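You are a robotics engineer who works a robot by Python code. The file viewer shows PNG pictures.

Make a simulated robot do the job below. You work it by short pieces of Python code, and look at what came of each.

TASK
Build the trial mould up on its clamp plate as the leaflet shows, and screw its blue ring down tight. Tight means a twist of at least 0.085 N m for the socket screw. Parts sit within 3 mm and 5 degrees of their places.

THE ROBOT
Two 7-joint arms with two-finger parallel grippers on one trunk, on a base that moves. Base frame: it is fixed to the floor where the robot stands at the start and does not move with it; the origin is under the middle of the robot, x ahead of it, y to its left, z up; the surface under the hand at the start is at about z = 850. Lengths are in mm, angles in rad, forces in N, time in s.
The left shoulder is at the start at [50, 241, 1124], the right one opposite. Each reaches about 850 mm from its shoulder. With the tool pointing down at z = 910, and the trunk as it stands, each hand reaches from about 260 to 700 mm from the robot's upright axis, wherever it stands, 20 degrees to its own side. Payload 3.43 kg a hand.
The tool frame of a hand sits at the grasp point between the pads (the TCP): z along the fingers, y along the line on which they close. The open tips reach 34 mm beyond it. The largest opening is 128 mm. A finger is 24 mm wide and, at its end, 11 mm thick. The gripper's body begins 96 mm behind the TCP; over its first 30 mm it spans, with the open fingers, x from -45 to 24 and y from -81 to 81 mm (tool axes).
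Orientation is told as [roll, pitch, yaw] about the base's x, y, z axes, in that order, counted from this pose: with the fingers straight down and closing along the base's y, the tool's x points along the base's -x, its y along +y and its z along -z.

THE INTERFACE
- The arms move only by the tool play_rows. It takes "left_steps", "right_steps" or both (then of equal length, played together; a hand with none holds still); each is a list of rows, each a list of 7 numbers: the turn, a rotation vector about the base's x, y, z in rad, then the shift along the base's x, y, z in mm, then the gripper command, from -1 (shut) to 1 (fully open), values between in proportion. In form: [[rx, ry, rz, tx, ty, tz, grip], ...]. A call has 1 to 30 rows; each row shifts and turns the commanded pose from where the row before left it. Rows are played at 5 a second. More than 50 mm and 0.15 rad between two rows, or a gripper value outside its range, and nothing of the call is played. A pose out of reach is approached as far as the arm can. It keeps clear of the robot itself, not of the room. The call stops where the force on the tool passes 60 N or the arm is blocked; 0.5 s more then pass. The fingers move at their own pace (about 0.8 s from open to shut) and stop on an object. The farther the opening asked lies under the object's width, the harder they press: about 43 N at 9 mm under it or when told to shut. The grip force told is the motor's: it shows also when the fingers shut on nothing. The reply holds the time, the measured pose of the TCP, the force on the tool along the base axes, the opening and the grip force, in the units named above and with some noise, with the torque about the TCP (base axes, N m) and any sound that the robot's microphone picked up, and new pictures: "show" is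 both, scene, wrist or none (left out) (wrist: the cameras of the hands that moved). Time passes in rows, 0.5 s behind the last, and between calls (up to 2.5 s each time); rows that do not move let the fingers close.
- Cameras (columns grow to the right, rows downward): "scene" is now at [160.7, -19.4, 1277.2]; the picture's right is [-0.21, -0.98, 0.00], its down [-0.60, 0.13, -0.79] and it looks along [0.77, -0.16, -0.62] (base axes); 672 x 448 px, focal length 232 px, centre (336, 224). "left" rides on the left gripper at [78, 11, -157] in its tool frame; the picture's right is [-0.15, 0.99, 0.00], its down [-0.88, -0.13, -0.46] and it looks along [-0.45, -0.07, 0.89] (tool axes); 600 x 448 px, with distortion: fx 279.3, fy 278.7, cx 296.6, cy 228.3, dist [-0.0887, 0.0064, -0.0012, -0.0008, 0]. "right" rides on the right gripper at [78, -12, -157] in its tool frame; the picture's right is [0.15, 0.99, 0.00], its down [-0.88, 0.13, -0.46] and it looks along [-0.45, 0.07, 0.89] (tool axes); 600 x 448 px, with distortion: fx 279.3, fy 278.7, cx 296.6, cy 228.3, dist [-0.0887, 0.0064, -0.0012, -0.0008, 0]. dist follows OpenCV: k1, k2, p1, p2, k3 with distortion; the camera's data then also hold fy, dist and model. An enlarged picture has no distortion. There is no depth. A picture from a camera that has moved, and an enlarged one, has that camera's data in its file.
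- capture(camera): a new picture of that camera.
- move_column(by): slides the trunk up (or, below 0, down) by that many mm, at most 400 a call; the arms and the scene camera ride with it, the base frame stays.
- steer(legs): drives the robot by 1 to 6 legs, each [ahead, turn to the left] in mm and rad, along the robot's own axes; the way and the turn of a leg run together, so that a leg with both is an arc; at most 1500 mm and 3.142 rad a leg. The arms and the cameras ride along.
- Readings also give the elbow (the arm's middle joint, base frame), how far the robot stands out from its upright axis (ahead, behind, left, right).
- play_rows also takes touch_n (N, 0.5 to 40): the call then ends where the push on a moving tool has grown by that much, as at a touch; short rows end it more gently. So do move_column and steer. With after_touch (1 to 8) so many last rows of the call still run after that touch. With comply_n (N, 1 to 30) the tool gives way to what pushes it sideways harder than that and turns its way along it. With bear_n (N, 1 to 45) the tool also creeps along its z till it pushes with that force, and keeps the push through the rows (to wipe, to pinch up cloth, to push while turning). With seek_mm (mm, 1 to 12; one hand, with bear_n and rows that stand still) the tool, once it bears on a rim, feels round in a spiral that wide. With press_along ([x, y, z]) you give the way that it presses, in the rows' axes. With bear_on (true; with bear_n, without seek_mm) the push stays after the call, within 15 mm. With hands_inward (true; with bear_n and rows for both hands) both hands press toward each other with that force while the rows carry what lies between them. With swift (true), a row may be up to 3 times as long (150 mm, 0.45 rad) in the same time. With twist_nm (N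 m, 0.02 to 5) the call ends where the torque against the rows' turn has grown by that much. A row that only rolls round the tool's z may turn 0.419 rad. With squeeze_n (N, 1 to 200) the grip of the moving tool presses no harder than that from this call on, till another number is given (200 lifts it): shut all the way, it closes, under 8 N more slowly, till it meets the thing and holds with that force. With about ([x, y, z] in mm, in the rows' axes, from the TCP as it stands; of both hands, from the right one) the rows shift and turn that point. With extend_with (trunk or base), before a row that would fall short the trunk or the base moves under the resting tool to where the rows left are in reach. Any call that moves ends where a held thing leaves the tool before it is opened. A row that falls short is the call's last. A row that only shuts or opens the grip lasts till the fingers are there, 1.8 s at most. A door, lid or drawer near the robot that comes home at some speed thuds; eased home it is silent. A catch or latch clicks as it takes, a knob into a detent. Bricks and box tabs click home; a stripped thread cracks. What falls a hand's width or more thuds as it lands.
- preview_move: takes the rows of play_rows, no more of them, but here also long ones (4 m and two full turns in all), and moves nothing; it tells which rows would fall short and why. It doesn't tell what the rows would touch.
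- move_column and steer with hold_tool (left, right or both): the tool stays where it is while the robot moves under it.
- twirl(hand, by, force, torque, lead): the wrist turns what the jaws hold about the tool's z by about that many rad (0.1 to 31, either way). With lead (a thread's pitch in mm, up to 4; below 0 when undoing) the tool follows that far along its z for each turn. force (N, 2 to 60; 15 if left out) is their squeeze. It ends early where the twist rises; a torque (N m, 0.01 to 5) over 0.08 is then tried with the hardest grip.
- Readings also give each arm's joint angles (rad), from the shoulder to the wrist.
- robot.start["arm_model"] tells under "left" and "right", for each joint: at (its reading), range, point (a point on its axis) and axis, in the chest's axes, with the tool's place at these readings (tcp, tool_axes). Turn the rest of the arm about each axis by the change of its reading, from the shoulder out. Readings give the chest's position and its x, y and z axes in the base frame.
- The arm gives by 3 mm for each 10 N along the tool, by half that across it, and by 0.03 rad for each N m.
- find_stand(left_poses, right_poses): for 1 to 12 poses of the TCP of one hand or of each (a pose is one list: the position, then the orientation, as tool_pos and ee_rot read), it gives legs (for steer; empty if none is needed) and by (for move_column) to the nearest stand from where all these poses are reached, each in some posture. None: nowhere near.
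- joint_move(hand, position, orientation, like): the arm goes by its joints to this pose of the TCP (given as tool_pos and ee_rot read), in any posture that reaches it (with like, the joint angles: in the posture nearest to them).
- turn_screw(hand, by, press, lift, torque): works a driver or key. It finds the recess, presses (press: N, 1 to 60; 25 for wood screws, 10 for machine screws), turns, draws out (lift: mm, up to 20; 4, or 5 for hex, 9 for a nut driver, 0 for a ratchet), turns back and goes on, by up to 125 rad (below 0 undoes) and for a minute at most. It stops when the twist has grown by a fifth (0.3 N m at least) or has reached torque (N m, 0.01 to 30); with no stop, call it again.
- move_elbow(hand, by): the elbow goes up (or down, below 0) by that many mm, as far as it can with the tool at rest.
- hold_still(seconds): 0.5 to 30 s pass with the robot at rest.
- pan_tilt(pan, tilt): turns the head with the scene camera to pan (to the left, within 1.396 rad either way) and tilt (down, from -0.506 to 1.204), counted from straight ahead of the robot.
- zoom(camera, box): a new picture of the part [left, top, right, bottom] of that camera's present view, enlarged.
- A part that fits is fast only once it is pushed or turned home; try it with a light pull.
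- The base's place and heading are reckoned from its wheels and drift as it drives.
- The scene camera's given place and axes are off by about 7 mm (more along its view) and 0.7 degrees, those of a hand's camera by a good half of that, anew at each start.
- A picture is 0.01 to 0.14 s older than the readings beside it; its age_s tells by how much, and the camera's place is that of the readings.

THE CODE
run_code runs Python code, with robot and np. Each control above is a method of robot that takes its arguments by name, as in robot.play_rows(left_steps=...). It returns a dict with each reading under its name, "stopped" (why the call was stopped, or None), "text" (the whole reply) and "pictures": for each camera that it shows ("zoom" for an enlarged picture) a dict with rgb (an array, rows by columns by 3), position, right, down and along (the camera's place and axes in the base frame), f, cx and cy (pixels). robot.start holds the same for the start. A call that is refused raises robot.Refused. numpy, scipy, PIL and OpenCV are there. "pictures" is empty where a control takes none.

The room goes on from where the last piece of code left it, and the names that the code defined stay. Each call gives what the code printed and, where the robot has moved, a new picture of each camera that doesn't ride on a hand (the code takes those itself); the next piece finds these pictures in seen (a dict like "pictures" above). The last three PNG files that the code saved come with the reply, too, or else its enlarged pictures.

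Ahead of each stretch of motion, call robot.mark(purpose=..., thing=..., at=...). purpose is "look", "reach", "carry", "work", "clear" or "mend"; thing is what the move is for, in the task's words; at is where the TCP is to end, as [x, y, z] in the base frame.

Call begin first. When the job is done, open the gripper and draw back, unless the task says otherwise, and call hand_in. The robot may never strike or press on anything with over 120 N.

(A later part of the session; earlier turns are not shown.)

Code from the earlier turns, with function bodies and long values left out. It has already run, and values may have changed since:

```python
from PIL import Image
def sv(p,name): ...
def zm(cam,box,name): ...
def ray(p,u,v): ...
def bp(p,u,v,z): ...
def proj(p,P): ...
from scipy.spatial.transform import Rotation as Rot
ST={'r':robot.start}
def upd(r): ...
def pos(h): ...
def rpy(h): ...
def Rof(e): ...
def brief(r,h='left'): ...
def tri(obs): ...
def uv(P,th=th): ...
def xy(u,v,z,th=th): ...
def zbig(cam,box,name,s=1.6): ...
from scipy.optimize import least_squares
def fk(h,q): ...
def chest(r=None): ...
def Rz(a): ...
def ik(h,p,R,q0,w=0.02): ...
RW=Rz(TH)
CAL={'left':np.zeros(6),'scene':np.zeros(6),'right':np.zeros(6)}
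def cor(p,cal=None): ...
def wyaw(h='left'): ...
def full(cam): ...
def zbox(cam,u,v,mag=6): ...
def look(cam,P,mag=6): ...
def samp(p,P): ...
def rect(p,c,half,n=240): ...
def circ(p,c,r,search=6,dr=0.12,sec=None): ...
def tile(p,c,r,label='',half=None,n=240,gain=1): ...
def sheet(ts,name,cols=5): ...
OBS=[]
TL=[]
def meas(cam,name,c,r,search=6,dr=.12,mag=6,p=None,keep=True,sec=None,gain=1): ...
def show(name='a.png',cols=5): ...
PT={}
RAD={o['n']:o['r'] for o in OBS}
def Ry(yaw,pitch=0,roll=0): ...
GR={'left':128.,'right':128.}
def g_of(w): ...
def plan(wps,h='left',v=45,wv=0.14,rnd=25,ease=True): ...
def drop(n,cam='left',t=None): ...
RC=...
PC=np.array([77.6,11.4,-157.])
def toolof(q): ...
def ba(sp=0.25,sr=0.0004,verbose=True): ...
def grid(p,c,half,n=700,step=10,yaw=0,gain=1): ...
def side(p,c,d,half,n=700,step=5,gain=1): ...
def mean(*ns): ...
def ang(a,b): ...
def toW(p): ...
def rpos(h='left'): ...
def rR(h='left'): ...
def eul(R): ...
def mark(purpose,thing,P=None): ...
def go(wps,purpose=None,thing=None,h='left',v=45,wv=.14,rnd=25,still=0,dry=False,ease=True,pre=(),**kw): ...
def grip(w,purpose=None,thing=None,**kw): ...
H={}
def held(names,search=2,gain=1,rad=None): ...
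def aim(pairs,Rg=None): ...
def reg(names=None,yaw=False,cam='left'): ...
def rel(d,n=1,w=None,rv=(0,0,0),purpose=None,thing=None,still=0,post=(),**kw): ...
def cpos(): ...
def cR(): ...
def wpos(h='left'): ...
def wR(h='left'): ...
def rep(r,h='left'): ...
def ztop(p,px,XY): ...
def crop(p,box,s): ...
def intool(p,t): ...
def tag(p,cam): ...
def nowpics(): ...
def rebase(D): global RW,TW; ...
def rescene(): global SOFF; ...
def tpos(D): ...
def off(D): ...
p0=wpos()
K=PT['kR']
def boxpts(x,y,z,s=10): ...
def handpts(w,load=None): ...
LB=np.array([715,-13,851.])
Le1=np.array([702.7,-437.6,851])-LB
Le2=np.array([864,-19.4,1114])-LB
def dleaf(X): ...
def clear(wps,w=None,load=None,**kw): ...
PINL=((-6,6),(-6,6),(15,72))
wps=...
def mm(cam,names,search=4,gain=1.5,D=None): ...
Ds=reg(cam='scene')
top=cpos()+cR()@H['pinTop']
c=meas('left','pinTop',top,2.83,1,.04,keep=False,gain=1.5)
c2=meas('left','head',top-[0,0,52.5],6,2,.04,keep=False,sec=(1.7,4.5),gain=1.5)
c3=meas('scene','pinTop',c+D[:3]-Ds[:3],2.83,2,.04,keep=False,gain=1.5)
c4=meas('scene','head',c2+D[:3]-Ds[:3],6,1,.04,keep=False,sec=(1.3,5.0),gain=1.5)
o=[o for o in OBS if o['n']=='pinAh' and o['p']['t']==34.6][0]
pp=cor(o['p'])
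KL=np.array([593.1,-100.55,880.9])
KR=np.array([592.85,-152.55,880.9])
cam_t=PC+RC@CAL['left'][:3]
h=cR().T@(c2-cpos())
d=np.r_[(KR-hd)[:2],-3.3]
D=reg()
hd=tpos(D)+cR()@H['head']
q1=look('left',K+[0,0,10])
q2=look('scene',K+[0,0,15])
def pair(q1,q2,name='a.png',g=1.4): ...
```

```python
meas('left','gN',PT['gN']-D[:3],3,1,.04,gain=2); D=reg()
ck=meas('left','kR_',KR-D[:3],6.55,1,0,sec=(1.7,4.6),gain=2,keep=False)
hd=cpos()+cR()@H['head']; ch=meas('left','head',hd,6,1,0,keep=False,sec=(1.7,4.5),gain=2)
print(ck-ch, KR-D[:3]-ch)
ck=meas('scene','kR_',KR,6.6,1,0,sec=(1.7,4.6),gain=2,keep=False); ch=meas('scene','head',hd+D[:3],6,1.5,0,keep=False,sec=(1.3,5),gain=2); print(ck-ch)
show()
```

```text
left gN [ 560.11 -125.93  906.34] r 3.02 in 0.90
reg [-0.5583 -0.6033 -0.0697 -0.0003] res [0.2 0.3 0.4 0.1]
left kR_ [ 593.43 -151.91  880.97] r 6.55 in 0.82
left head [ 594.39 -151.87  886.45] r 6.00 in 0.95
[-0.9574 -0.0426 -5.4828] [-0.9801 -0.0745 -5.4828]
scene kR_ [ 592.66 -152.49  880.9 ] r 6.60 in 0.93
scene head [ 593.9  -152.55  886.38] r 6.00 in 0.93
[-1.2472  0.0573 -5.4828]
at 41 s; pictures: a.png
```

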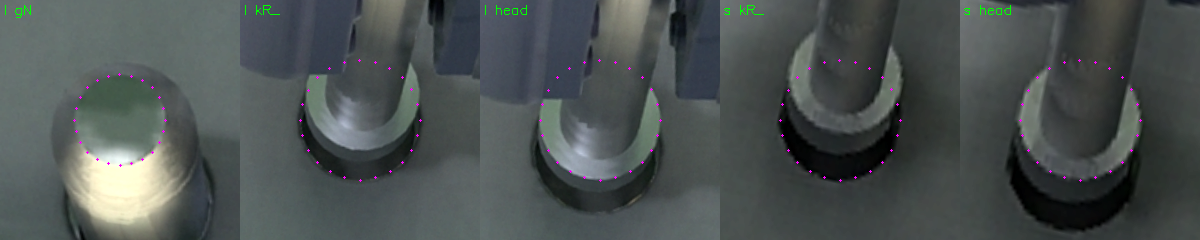

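```python
def row(d,w=None,rv=(0,0,0)): return [float(x) for x in np.r_[RW@np.array(rv,float),RW@np.array(d,float),g_of(GR['left'] if w is None else w)]]
def play(rows,purpose=None,thing=None,**kw):
    if purpose: mark(purpose,thing,wpos()+RW.T@np.sum(rows,0)[3:6])
    r=upd(robot.play_rows(left_steps=rows,**kw)); GR['left']=(rows[-1][6]+1)*64; rep(r); return r
r=play([row([-0.7,0,-0.6])]+[row([0,0,-1.4])]*7,'carry','ejector pin',touch_n=3)
mm('left',['pNL','pNR','pFL'],3); D=reg(); print(tpos(D))
hd=cpos()+cR()@H['head']; print('head',hd+D[:3]); ch=meas('left','head',hd,6,1,0,keep=False,sec=(1.7,4.5),gain=2); print(ch-hd); TL.clear()
pair(look('left',K+[0,0,10]),look('scene',K+[0,0,15]))
```

```text
t 42.9 | cam [ 594.61 -153.72  948.22] [ 0.0046  0.0003 -0.0021] read [ 595.4 -153.1  949.3] [ 0.004  0.002 -0.001] 
    F [0.2 0.5 0.3] T [ 0.04  0.01 -0.03] w 6.8 gf 24.8 q [ 2.02  0.94 -2.07  2.23 -1.44  1.32 -1.11] elb [ 705.  119. 1258.] chz 1183.9
    stopped in row 8 (left hand): the force on the tool changed by as much as was asked; the commanded pose now lies on the row's line, as far along as the tool got
left pNL [558.82 -64.65 947.25] r 4.03 in 0.93
left pNR [ 557.66 -188.54  947.23] r 4.01 in 0.83
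left pFL [628.75 -65.28 947.26] r 4.00 in 0.97
reg [0.2344 0.09   0.2342 0.0007] res [0.5 0.5 0.3]
[ 594.848  -153.6298  948.4586]
head [ 593.6114 -153.2245  879.9601]
left head [ 593.36 -153.27  879.73] r 6.00 in 1.00
[-0.0218  0.0408  0.    ]
at 43 s; pictures: scene, a.png
```

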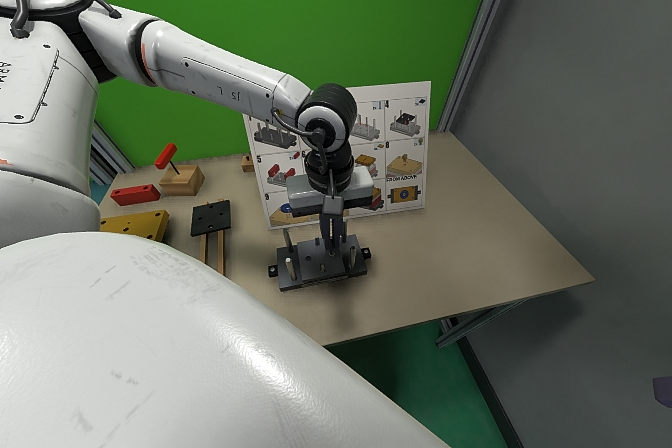

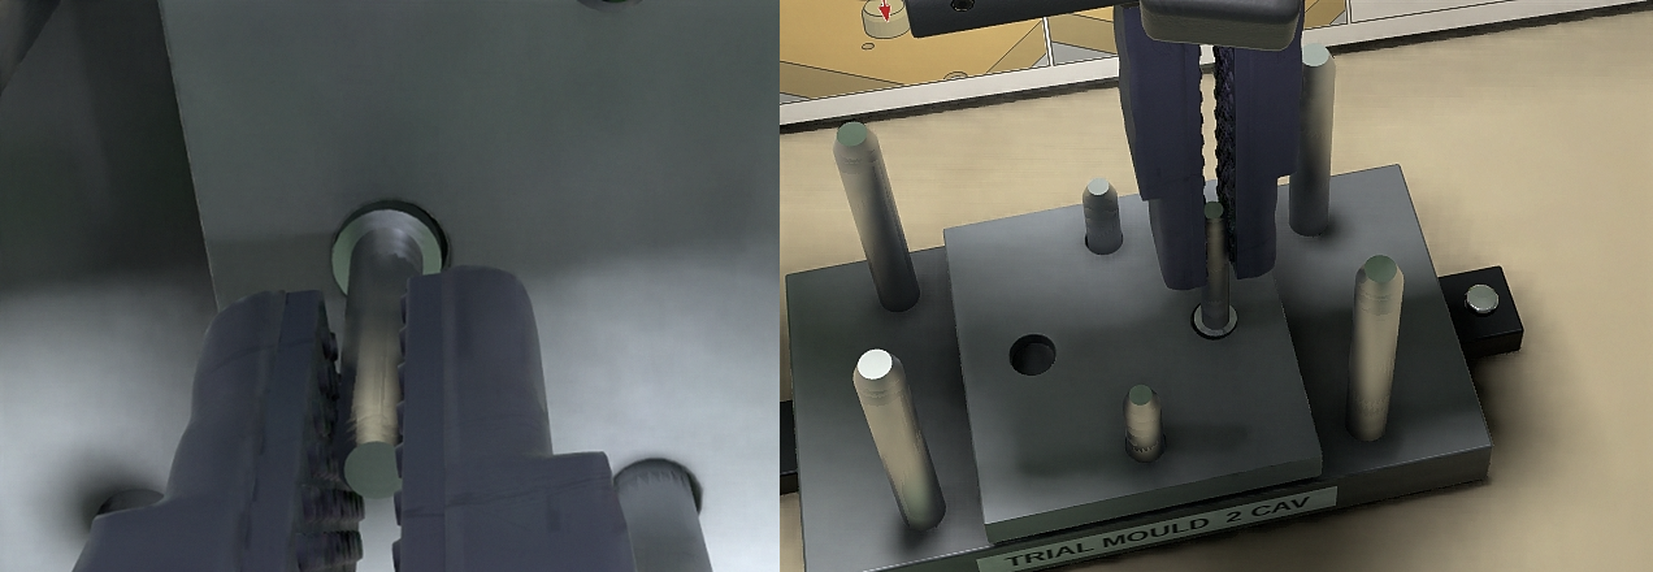

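```python
r=grip(24,'clear','ejector pin')
p0=wpos(); PB=PT['pinB']
wps=[((p0[0],p0[1],1015),None,24),((680,10,1040),0,24),((800,85,1040),0,24),((955,70,1012),-0.05,24),((PB[0],PB[1],985),-0.15,24),((PB[0],PB[1],966),-0.15,24)]
clear(wps); go(wps,dry=True)
r=go(wps,'reach','ejector pin')
RAD['pinA']=RAD['pinB']=2.82; RAD['pinAh']=RAD['pinBh']=6.83; RAD['bush']=10.5
mm('left',['pinB','pinBh','bush'],4); D=reg(); print(tpos(D),PT['pinB'])
mm('scene',['pNL','pNR','pFL','pFR'],2); Ds=reg(cam='scene')
RAD['eR']=RAD['eL']=2.8; PT['eR']=meas('scene','eR',KR+[0,0,53],2.8,3,.05,keep=False)
show('b.png'); sv(full('left'),'a.png')
```

```text
t 43.6 | cam [ 594.61 -153.74  948.22] [ 0.0045  0.0003 -0.0022] read [ 595.4 -153.1  949.3] [ 0.004  0.002 -0.001] 
    F [-0.9 -0.6  0.4] T [-0.03 -0.04  0.01] w 23.5 gf 0.1 q [ 2.02  0.94 -2.07  2.23 -1.44  1.32 -1.11] elb [ 706.  112. 1260.] chz 1183.9
    left_mean force: [0.05, 0.12, -0.18]
leaflet [  19.   44.  978. -122.  966.] wall 44.0
19 rows: every row is in reach
t 48.1 | cam [ 977.83 -121.75  965.5 ] [-0.0002  0.0013 -0.1482] read [ 977.7 -121.3  966.3] [ 0.     0.002 -0.148] 
    F [-0.4 -0.6 -0.9] T [0.01 0.   0.  ] w 23.5 gf 0.0 q [ 1.69  0.64 -1.99  0.35 -1.21  1.54 -2.78] elb [ 709.    9. 1206.] chz 1182.4
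    err [0.18 0.17 0.02] [0.0002 0.0017 0.002 ]
left pinB [ 976.44 -122.49  925.24] r 2.82 in 1.00
left pinBh [ 976.69 -122.48  876.28] r 6.85 in 0.65
left bush [984.   -42.83 890.53] r 10.50 in 1.00
reg [ 1.0968  0.7776 -0.0186  0.0004] res [0.7 0.7 0.8]
[ 978.9255 -120.9737  965.4798] [ 977.5815 -121.6201  925.2395]
scene pNL [559.01 -64.6  947.25] r 4.06 in 1.00
scene pNR [ 558.09 -188.63  947.23] r 4.05 in 1.00
scene pFL [629.22 -65.04 947.26] r 4.07 in 0.89
scene pFR [ 628.19 -189.14  947.25] r 4.02 in 0.85
reg [ 0.0014  0.0589 -0.078  -0.    ] res [0.1 0.  0.1 0. ]
scene eR [ 593.53 -153.15  933.9 ] r 2.85 in 0.99
at 48 s; pictures: scene, b.png, a.png
```

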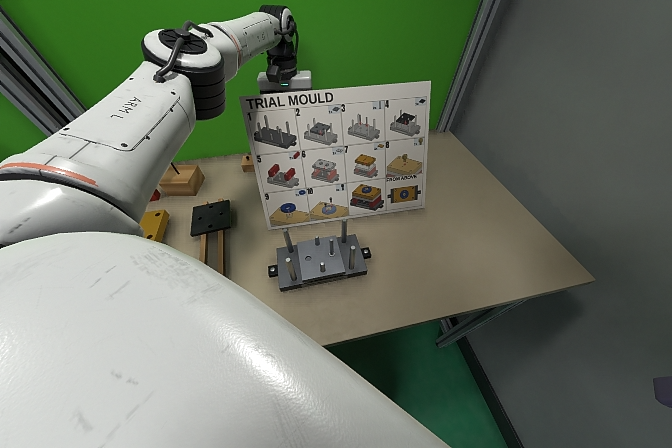

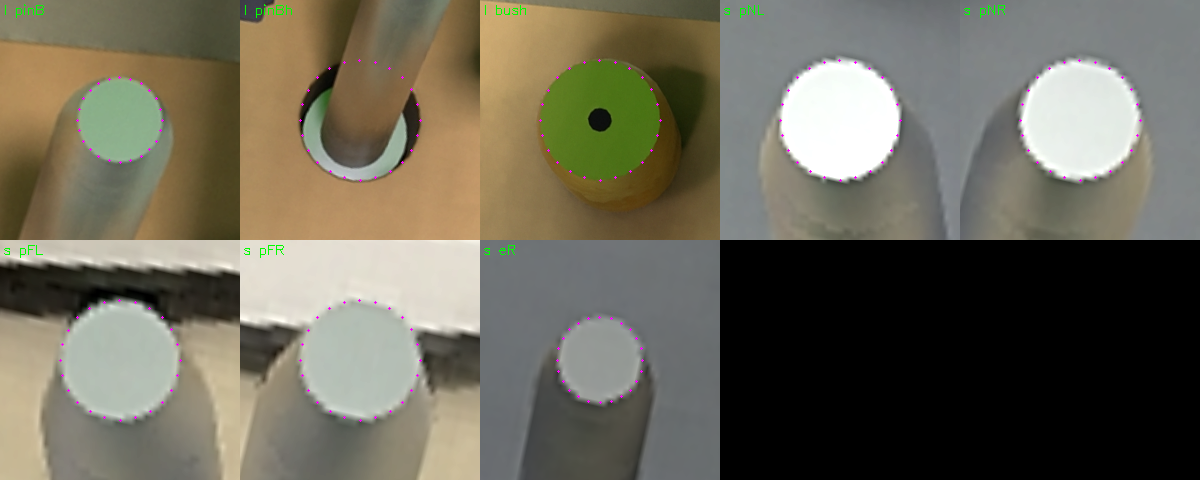

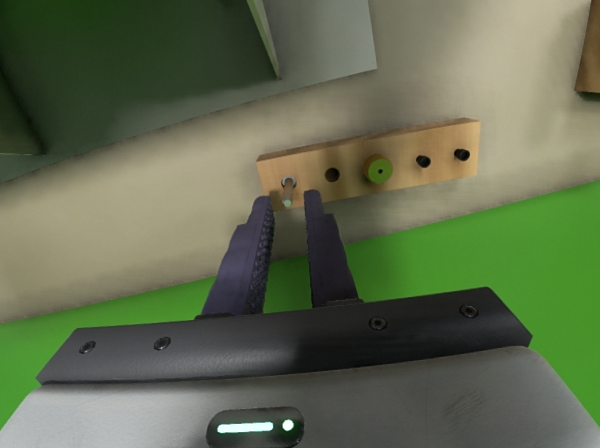

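```python
for n in ('scrA','scrB'): meas('left',n,PT[n]-D[:3],4.8,3,.06,gain=3)
T=np.r_[PT['pinB'][:2],940]+off(D)
r=go([(T,None,22)],'reach','ejector pin',v=14)
mm('left',['pinB','pinBh','bush'],3); D=reg(); print(tpos(D),cR().T@(PT['pinB']-tpos(D)))
r=grip(0,'reach','ejector pin',squeeze_n=22)
c=meas('left','pinTop',PT['pinB']-D[:3],2.83,2,.05,keep=False); H['pinTop']=cR().T@(c-cpos()); print(H['pinTop'])
show('a.png',6)
```

```text
left scrA [991.62  32.95 886.57] r 4.75 in 0.81
left scrB [988.34  -2.2  886.6 ] r 4.76 in 0.76
t 49.0 | cam [ 976.46 -122.5   940.11] [-0.0013  0.0014 -0.1471] read [ 975.4 -121.6  940.4] [ 0.     0.004 -0.148] 
    F [ 0.2  0.6 -0.4] T [0.01 0.04 0.03] w 23.5 gf 0.1 q [ 1.65  0.66 -1.99  0.4  -1.21  1.49 -2.75] elb [ 709.   17. 1194.] chz 1182.4
    err [-0.67  0.19 -0.24] [-0.0004  0.0011  0.0005]
left pinB [ 977.46 -122.3   925.24] r 2.84 in 0.94
left pinBh [ 977.63 -122.4   876.28] r 6.86 in 0.75
left bush [984.8  -42.4  890.53] r 10.51 in 1.00
reg [ 0.4336  0.5343 -0.6767  0.0001] res [0.3 0.2 0.1]
[ 976.8954 -121.9679  939.4295] [-0.6476  0.4632 14.1886]
t 50.4 | cam [ 976.36 -122.57  940.11] [-0.0015  0.0014 -0.1471] read [ 975.3 -121.7  940.4] [ 0.     0.004 -0.148] 
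    F [ 0.2 -0.1  0.1] T [-0.01  0.01  0.05] w 6.7 gf 20.3 q [ 1.65  0.66 -1.99  0.4  -1.21  1.49 -2.75] elb [ 713.   18. 1192.] chz 1182.4
    left_mean force: [-0.08, 0.01, 0.21]
left pinTop [ 977.02 -122.72  925.92] r 2.81 in 0.74
[-0.6941 -0.0279 14.1905]
at 50 s; pictures: scene, a.png
```

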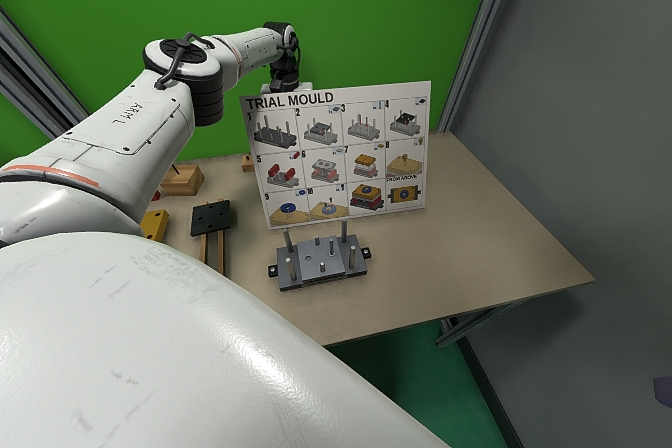

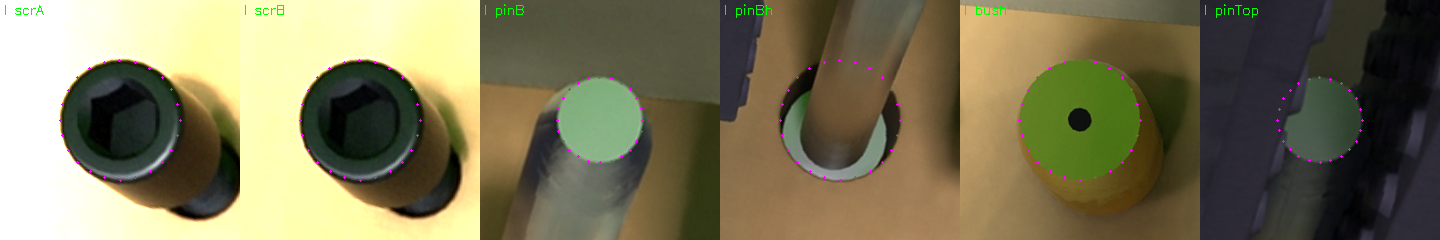

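```python
p0=wpos(); K=KL
wps=[((p0[0],p0[1],990),None,0),((952,70,1015),-0.05,0),((800,85,1040),0,0),((680,15,1042),0,0),((K[0]+0.5,K[1],1042),0,0),((K[0]+0.5,K[1],956),0,0)]
clear(wps,8,PINL); go(wps,dry=True)
r=go(wps,'carry','ejector pin')
mm('left',['pNL','pNR','pFR'],3); D=reg(); mm('left',['gN'],1,D=D); D=reg(); print(tpos(D))
H['head']=H['pinTop']+[0.1,0,53.5]
def headcheck(K,sec=(1.7,4.5)):
    hd=cpos()+cR()@H['head']; ch=meas('left','head',hd,6,.8,0,keep=False,sec=sec,gain=2); print('   in hand',cR().T@(ch-cpos()),'to go',K-D[:3]-ch)
    cs=meas('scene','head',ch+D[:3],6,1,0,keep=False,sec=(1.3,5),gain=2); print('   scene to go',K-cs); return K-D[:3]-ch
dd=headcheck(K); show('b.png',6)
pair(look('left',K+[0,0,10]),look('scene',K+[0,0,15]))
```

```text
leaflet [  17.   47.  975. -118.  969.] wall 46.0
19 rows: every row is in reach
t 54.7 | cam [595.1  -99.41 955.48] [-0.0026 -0.0019  0.0018] read [595.6 -98.6 955.7] [-0.002 -0.003  0.001] 
    F [-1.   0.4  0.4] T [0.03 0.02 0.02] w 6.7 gf 20.0 q [ 2.09  1.16 -2.1   2.39 -1.47  1.39 -1.15] elb [ 696.  179. 1244.] chz 1182.8
    err [ 1.84  1.66 -0.38] [-0.0023 -0.0025  0.0015]
left pNL [559.36 -64.54 947.25] r 4.00 in 0.99
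left pNR [ 558.38 -188.64  947.23] r 4.02 in 0.92
left pFR [ 628.48 -189.24  947.25] r 4.02 in 0.76
reg [-0.3154  0.0558 -0.1092  0.0003] res [0.1 0.2 0.3]
left gN [ 559.93 -126.54  906.3 ] r 3.02 in 0.89
reg [-0.3212  0.0492 -0.1082  0.0003] res [0.1 0.1 0.4 0.2]
[594.7791 -99.3578 955.37  ]
left head [595.97 -99.38 887.79] r 6.00 in 1.00
   in hand [-0.7438  0.2006 67.6902] to go [-2.5521 -1.2214 -6.781 ]
scene head [595.49 -99.31 887.68] r 6.00 in 0.90
   scene to go [-2.3923 -1.2403 -6.781 ]
at 55 s; pictures: scene, b.png, a.png
```

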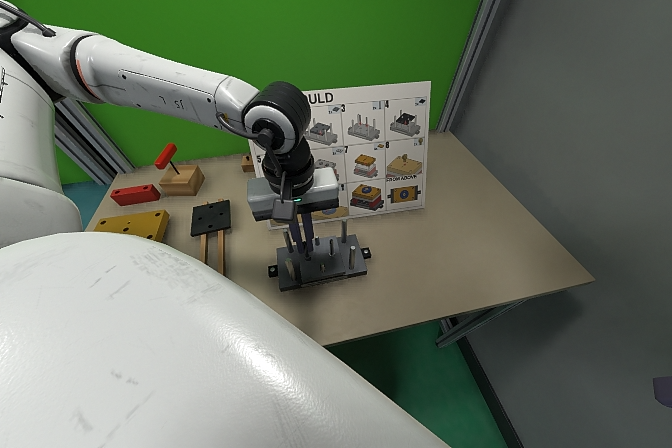

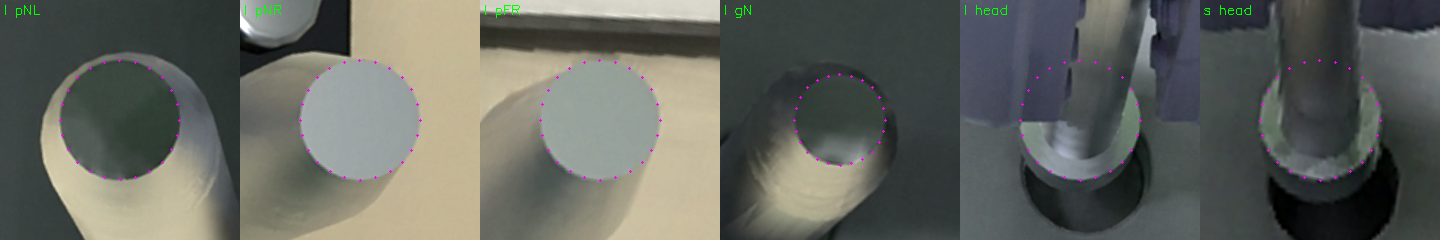

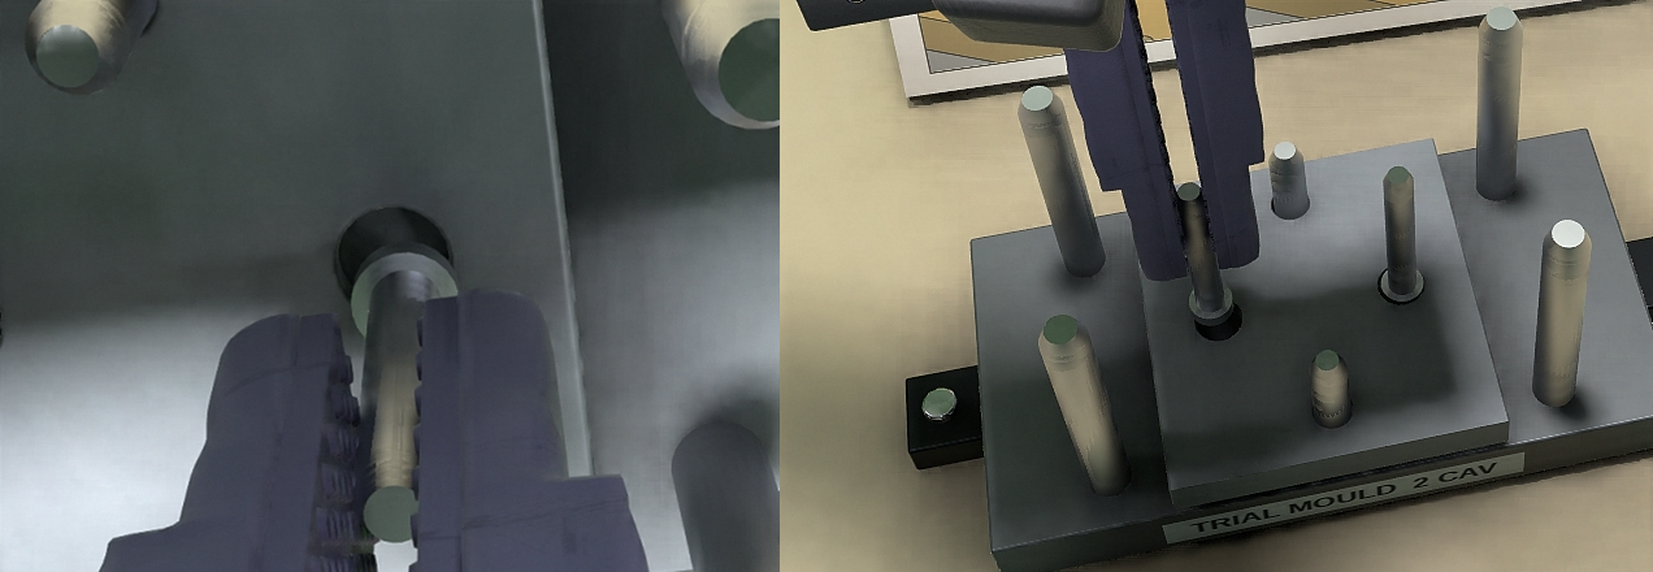

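```python
r=rel([dd[0],dd[1],-1.6],2,purpose='carry',thing='ejector pin')
mm('left',['pNL','pNR','pFR'],3); D=reg(); dd=headcheck(K); TL.clear()
if np.linalg.norm(dd[:2])<1.2:
    r=play([row([dd[0]*.8,dd[1]*.8,-0.4])]+[row([0,0,-1.4])]*7,'carry','ejector pin',touch_n=3)
    mm('left',['pNL','pNR'],3); D=reg(); dd=headcheck(K); TL.clear()
pair(look('left',K+[0,0,10]),look('scene',K+[0,0,15]))
```

```text
t 55.4 | cam [ 592.18 -100.13  953.  ] [-0.002   0.0003  0.002 ] read [ 593.3 -101.3  953.5] [-0.004 -0.003  0.001] 
    F [-0.7  0.1  0.4] T [-0.02 -0.02  0.07] w 6.7 gf 19.9 q [ 2.08  1.14 -2.1   2.39 -1.48  1.38 -1.13] elb [ 696.  177. 1246.] chz 1182.8
left pNL [559.04 -63.53 947.25] r 4.00 in 0.88
left pNR [ 558.02 -187.3   947.23] r 4.00 in 0.92
left pFR [ 627.92 -187.79  947.25] r 4.01 in 0.88
reg [-0.1181 -1.0128  0.3846  0.0003] res [0.3 0.1 0.2]
left head [ 592.91 -100.06  885.31] r 6.00 in 0.97
   in hand [-0.7511  0.2027 67.69  ] to go [ 0.3119  0.526  -4.7937]
scene head [ 592.6  -101.22  885.69] r 6.00 in 0.93
   scene to go [ 0.5042  0.6692 -4.7937]
t 57.2 | cam [ 592.95 -100.41  948.04] [-0.0007 -0.0017  0.0032] read [ 592.4 -101.8  949.1] [-0.002 -0.003  0.001] 
    F [-0.1  0.8 -0.1] T [ 0.06 -0.02 -0.01] w 6.7 gf 19.4 q [ 2.09  1.14 -2.13  2.39 -1.49  1.36 -1.13] elb [ 699.  172. 1246.] chz 1184.7
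    stopped in row 6 (left hand): the force on the tool changed by as much as was asked; the commanded pose now lies on the row's line, as far along as the tool got
left pNL [559.59 -63.78 947.25] r 4.00 in 0.83
left pNR [ 558.78 -187.6   947.23] r 4.00 in 0.92
reg [-0.7352 -0.7825  0.2796 -0.0003] res [0.3 0.4]
left head [ 593.82 -100.12  880.35] r 6.00 in 1.00
   in hand [-0.7512  0.3334 67.6906] to go [0.0169 0.3533 0.2688]
scene head [ 592.85 -101.04  880.63] r 6.00 in 0.92
   scene to go [0.2525 0.4884 0.2688]
at 57 s; pictures: scene, a.png
```

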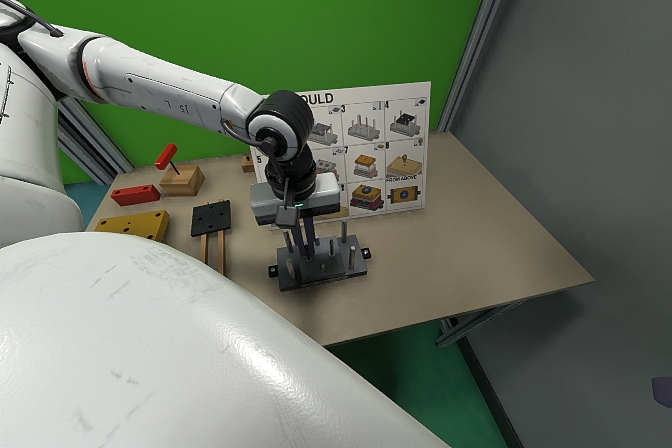

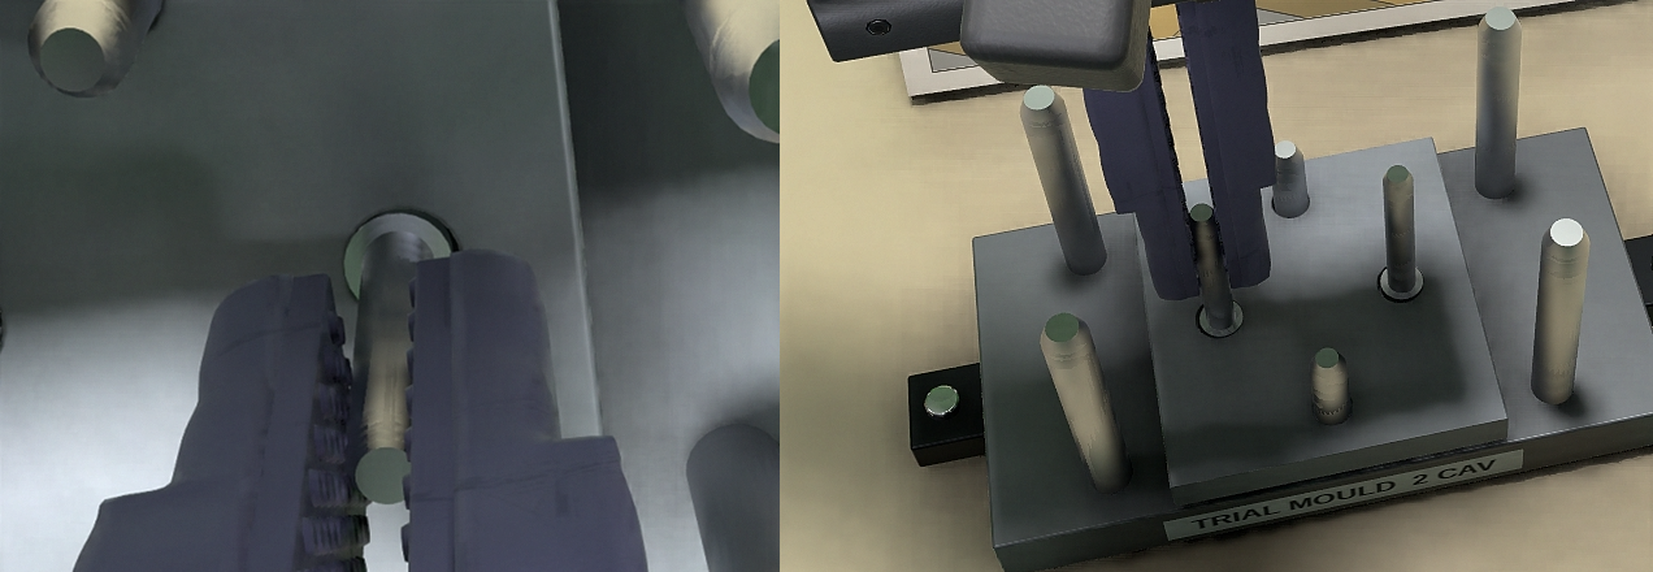

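```python
r=grip(24,'clear','ejector pin')
RE=mean('reN','reF','reL','reR'); ry=(ang('reN','reF')+ang('reR','reL')-np.pi/2)/2; print(RE,ry)
p0=wpos()
wps=[((p0[0],p0[1],1012),None,24),((690,40,1012),0.05,90),((RE[0],RE[1],965),ry,112),((RE[0],RE[1],922),ry,112)]
clear(wps); go(wps,dry=True)
r=go(wps,'reach','black retainer plate',squeeze_n=200)
RAD['reN']=RAD['reF']=5.55; RAD['reL']=RAD['reR']=4.75
mm('left',['reN','reF','reL','reR'],3,gain=2); D=reg(); print(tpos(D))
mm('scene',['pNL','pNR','pFL','pFR'],2); Ds=reg(cam='scene')
for n,K in (('eR',KR),('eL',KL)): PT[n]=meas('scene',n,K+[0,0,53],2.8,2,.05,keep=False)+Ds[:3]
show('b.png'); 
c1=RE+Rz(ry)@[-48,-36,0]; c1[2]=868
sheet([grid(look('left',RE,2.6),RE-D[:3],60,yaw=ry,gain=2),side(look('scene',c1),c1,Rz(ry)@[0,-1,0],20,step=2,gain=2)],'a.png',2)
```

```text
t 57.7 | cam [ 592.62 -102.58  948.38] [-0.0013 -0.0022  0.002 ] read [ 592.  -102.8  949.2] [-0.002 -0.003  0.001] 
    F [ 0.1  0.6 -0.7] T [ 0.02 -0.01  0.02] w 23.8 gf 0.1 q [ 2.09  1.13 -2.13  2.38 -1.49  1.36 -1.13] elb [ 701.  173. 1246.] chz 1184.7
    left_mean force: [0.49, 0.41, 0.2]
[777.0077 125.3151 872.2129] 0.08394830722153468
leaflet [ 36. 298. 731.  80. 990.] wall 252.0
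11 rows: every row is in reach
t 60.4 | cam [775.65 126.02 923.17] [-0.0022 -0.0032  0.0835] read [776.3 127.5 923.1] [-0.002 -0.002  0.081] 
    F [-0.  -0.2  0.3] T [-0.01  0.01  0.  ] w 112.2 gf 0.0 q [ 1.97  1.93 -1.93  1.96 -1.69  1.63 -2.18] elb [ 572.  347. 1143.] chz 1184.7
    err [-0.95  1.69  1.13] [-0.0019 -0.0028 -0.0016]
left reN [741.96 121.45 872.21] r 5.66 in 0.85
left reF [810.12 127.21 872.21] r 5.56 in 0.93
left reL [773.92 150.45 872.23] r 4.74 in 0.76
left reR [778.13  98.38 872.21] r 4.86 in 0.79
reg [ 1.1879  0.9151 -0.5423  0.0001] res [0.4 0.3 0.4 0.6]
[776.8403 126.9323 922.6315]
scene pNL [558.97 -64.53 947.25] r 4.06 in 1.00
scene pNR [ 558.08 -188.57  947.23] r 4.05 in 1.00
scene pFL [629.15 -65.   947.26] r 4.05 in 0.96
scene pFR [ 628.17 -189.1   947.25] r 4.04 in 0.86
reg [ 0.0222  0.0096 -0.0554 -0.    ] res [0.1 0.1 0.  0.1]
scene eR [ 593.48 -153.06  933.9 ] r 2.83 in 1.00
scene eL [ 593.14 -101.11  933.9 ] r 2.84 in 1.00
at 60 s; pictures: scene, b.png, a.png
```

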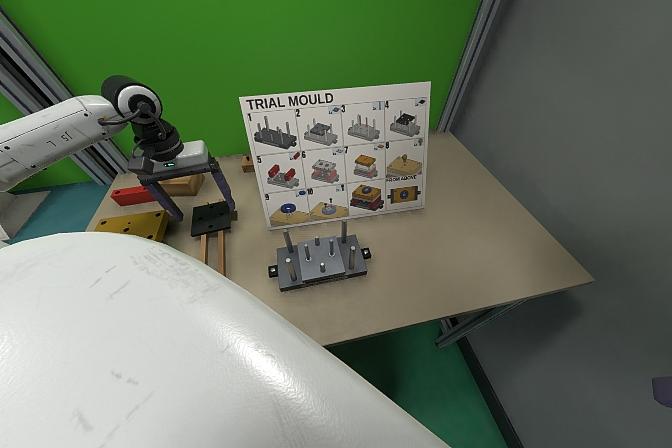

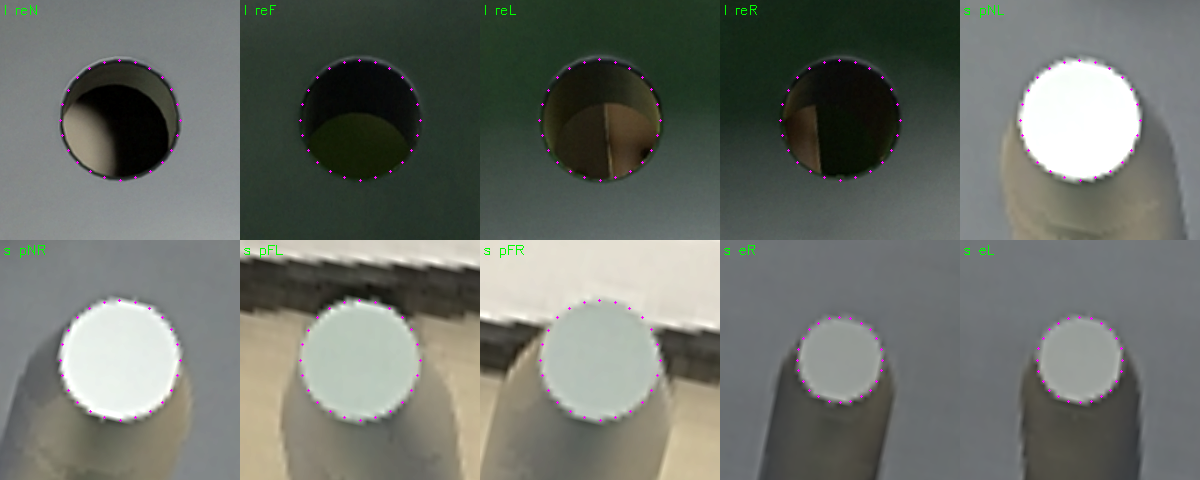

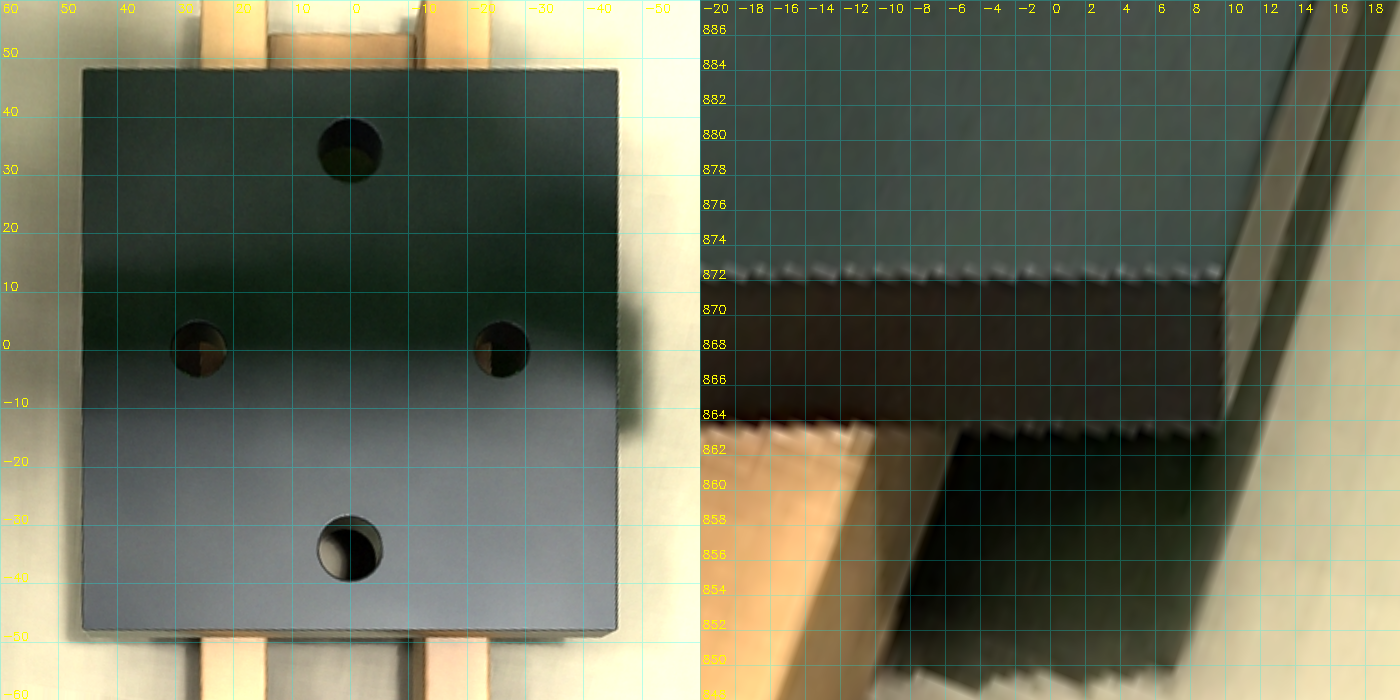

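```python
T=np.r_[RE[:2],898.3]+off(D)
r=go([(T,ry,108)],'reach','black retainer plate',v=13)
mm('left',['reN','reF','reL','reR'],3,gain=2); D=reg(); print(tpos(D),cR().T@(RE-tpos(D))); TL.clear()
```

```text
t 61.5 | cam [775.77 123.85 897.51] [0.0017 0.0061 0.084 ] read [777.  126.3 897.9] [0.    0.004 0.083] 
    F [ 0.2 -0.   0.3] T [-0.02 -0.01 -0.02] w 109.0 gf 0.1 q [ 1.93  1.92 -1.99  1.95 -1.71  1.55 -2.17] elb [ 571.  346. 1146.] chz 1184.7
    err [ 0.33  0.06 -1.03] [ 0.0004  0.0051 -0.0004]
left reN [742.33 121.57 872.21] r 5.66 in 0.83
left reF [810.22 127.25 872.21] r 5.51 in 0.90
left reL [774.21 150.35 872.23] r 4.68 in 0.90
left reR [778.46  98.43 872.21] r 4.69 in 0.88
reg [0.6841 0.9152 0.0372 0.0002] res [0.2 0.1 0.4 0.2]
[776.4518 124.7681 897.5456] [-0.7549  0.4554 25.3294]
at 61 s; pictures: scene, 411_zoom.png, 412_zoom.png, 413_zoom.png
```

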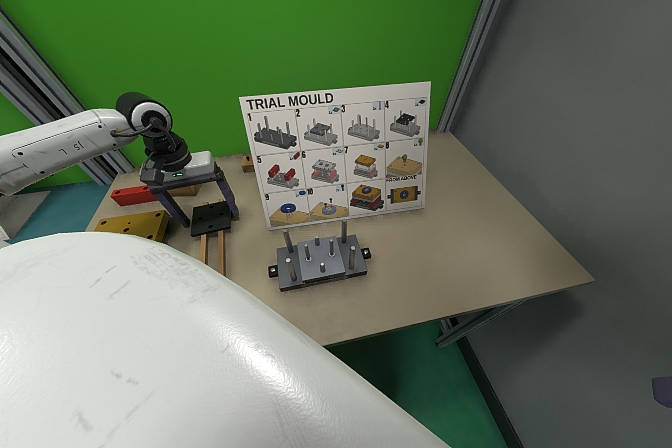

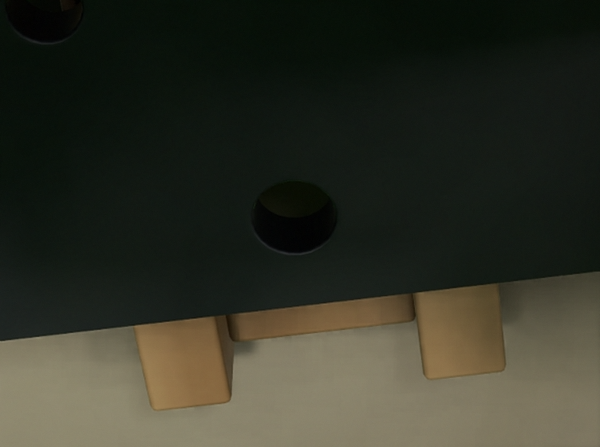

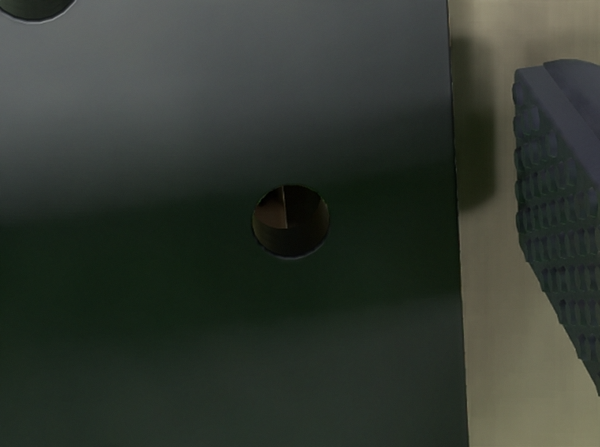

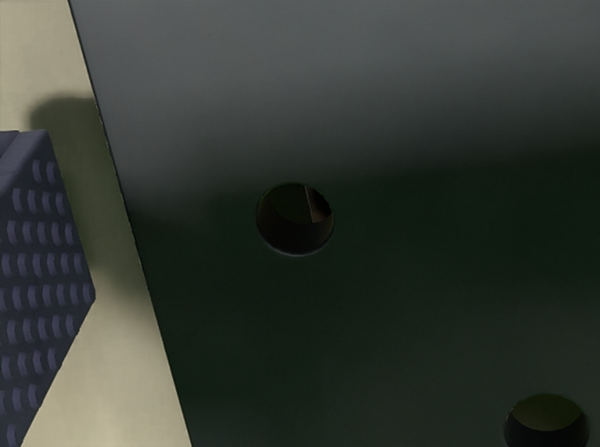

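```python
r=grip(0,'reach','black retainer plate')
def take(names,D,gain=2,search=2):
    for n in names:
        c=meas('left',n,PT[n]-D[:3],RAD[n],search,.05,keep=False,gain=gain); H[n]=cR().T@(c-cpos()); print('   ',H[n].round(2))
def held(names,search=1,gain=2):
    for n in names:
        c=meas('left',n,cpos()+cR()@H[n],RAD[n],search,.04,keep=False,gain=gain); h=cR().T@(c-cpos()); print('    in hand',h.round(2),'moved',(h-H[n]).round(2)); H[n]=h
def togo(pairs,D):
    """shift and turn of the tool that lay held features over their targets"""
    c=tpos(D); R=Rz(D[3])@cR()
    f=lambda x:np.concatenate([(Rz(x[2])@R@H[a]+c)[:2]+x[:2]-np.array(PT[b] if isinstance(b,str) else b)[:2] for a,b in pairs])
    s=least_squares(f,[0,0,0]); print('to go',s.x.round(4),'res',s.fun.round(2),'z',[(R@H[a]+c)[2].round(1) for a,b in pairs]); return s.x
take(['reN','reF','reL','reR'],D); TL.clear()
MC=mean('pNL','pNR','pFL','pFR'); PR=[('reN','gN'),('reF','gF'),('reL','eL'),('reR','eR')]
x=aim(PR); p0=wpos()
wps=[((p0[0],p0[1],975),None,0),((660,20,1005),0.03,0),((x[0],x[1],1005),x[2],0),((x[0],x[1],974),x[2],0)]
clear(wps,92,((-48,48),(-46,46),(25,35))); go(wps,dry=True)
```

```text
t 62.6 | cam [775.8  123.88 897.37] [0.0006 0.0055 0.0841] read [777.  126.4 897.7] [0.    0.004 0.083] 
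    F [-0.8 -0.1 -0.3] T [ 0.05  0.02 -0.02] w 91.5 gf 43.0 q [ 1.93  1.92 -1.99  1.95 -1.71  1.55 -2.17] elb [ 576.  347. 1146.] chz 1184.7
    left_mean force: [0.03, 0.16, 0.03]
left reN [742.37 121.17 872.17] r 5.65 in 0.83
    [33.4   0.08 25.38]
left reF [810.26 126.86 872.17] r 5.51 in 0.99
    [-34.73   0.06  25.01]
left reL [774.28 149.92 872.19] r 4.68 in 0.92
    [-0.81 26.05 25.19]
left reR [778.57  98.06 872.17] r 4.70 in 0.88
    [ -0.73 -25.98  25.18]
aim [ 592.7646 -126.9713   -0.0011] res [-0.23 -0.32 -0.17  0.04  0.44  0.18 -0.04  0.09] now [776.6073 125.5483] 0.0836371444215048
leaflet [ 36. 324. 700.  56. 995.] wall 246.0
11 rows: every row is in reach
at 63 s; pictures: scene, 418_zoom.png, 419_zoom.png, 420_zoom.png
```

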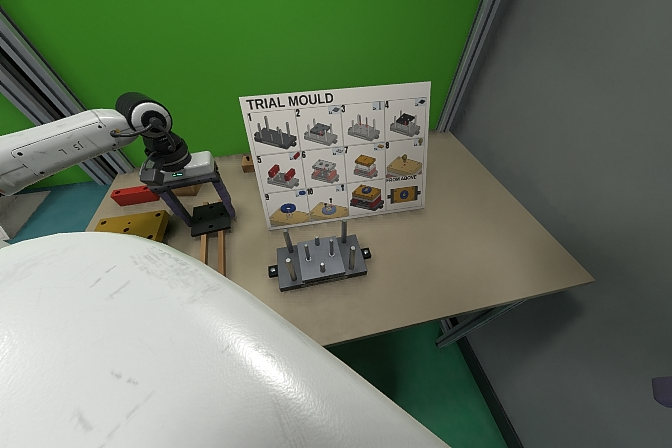

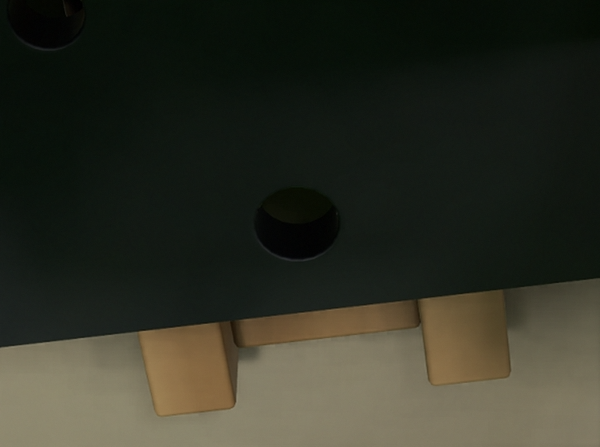

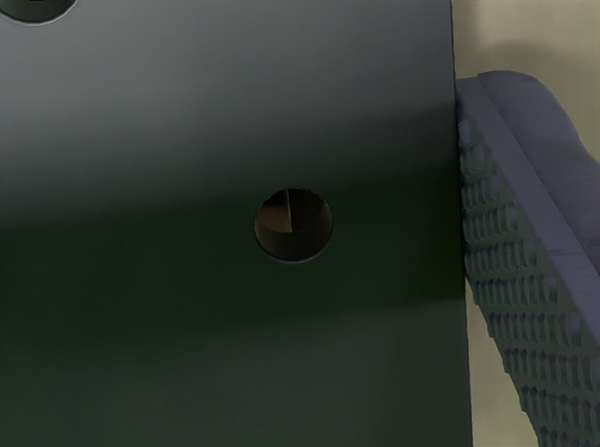

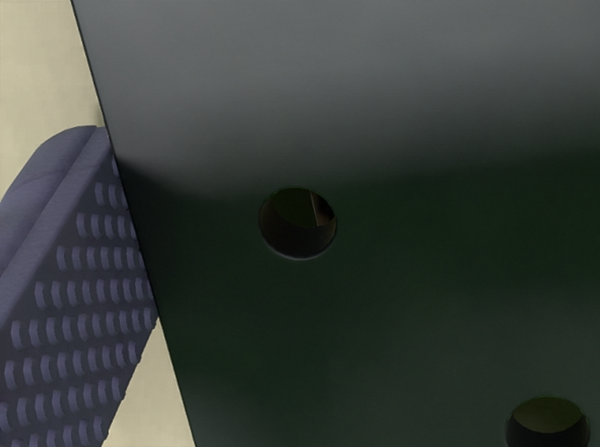

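```python
assert abs(ST['r']['left_grip_width']-91.6)<1.5
r=go(wps,'carry','black retainer plate',v=34,rnd=20)
held(['reN','reF','reL','reR']); mm('left',['pNL','pNR'],3); D=reg(); x=togo(PR,D)
for n in ['reN','reL','reR']:
    e=tpos(D)+cR()@H[n]; c=meas('scene',n,e,RAD[n],1.5,.04,keep=False,gain=2); print('   d',(c-e).round(2))
show('b.png'); sv(full('left'),'a.png')
```

```text
t 66.0 | cam [ 592.85 -126.82  973.76] [0.0005 0.0004 0.0025] read [ 593.1 -128.2  974.7] [ 0.     0.    -0.001] 
    F [ 0.   0.4 -5.3] T [ 0.04 -0.01 -0.03] w 91.5 gf 42.8 q [ 1.91  1.08 -1.85  2.31 -1.44  1.48 -1.11] elb [ 707.  145. 1234.] chz 1185.0
    err [ 0.25 -0.74  0.37] [0.0002 0.0002 0.002 ]
left reN [ 559.45 -126.78  948.4 ] r 5.44 in 1.00
    in hand [33.39  0.11 25.38] moved [-0.01  0.02  0.  ]
left reF [ 627.63 -126.68  948.74] r 5.56 in 0.83
    in hand [-34.8    0.04  25.01] moved [-0.07 -0.02 -0.  ]
left reL [ 593.46 -100.74  948.59] r 4.63 in 0.85
    in hand [-0.69 26.07 25.19] moved [0.12 0.01 0.  ]
left reR [ 593.49 -152.68  948.57] r 4.64 in 0.89
    in hand [ -0.59 -25.88  25.18] moved [0.14 0.1  0.  ]
left pNL [559.17 -63.31 947.25] r 4.05 in 0.82
left pNR [ 558.42 -187.64  947.23] r 4.02 in 0.88
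reg [-0.1739 -1.1065 -0.3906 -0.0004] res [0.5 0.5]
to go [ 0.1476  0.9091 -0.0027] res [-0.18 -0.35 -0.05  0.01  0.35  0.17 -0.12  0.17] z [np.float64(948.0), np.float64(948.4), np.float64(948.2), np.float64(948.2)]
scene reN [ 559.13 -127.94  948.01] r 5.44 in 0.89
   d [-0.14 -0.05  0.  ]
scene reL [ 593.38 -101.93  948.19] r 4.78 in 0.65
   d [ 0.09 -0.09  0.  ]
scene reR [ 593.32 -153.86  948.18] r 4.73 in 0.79
   d [-0.   -0.07  0.  ]
at 66 s; pictures: scene, b.png, a.png
```

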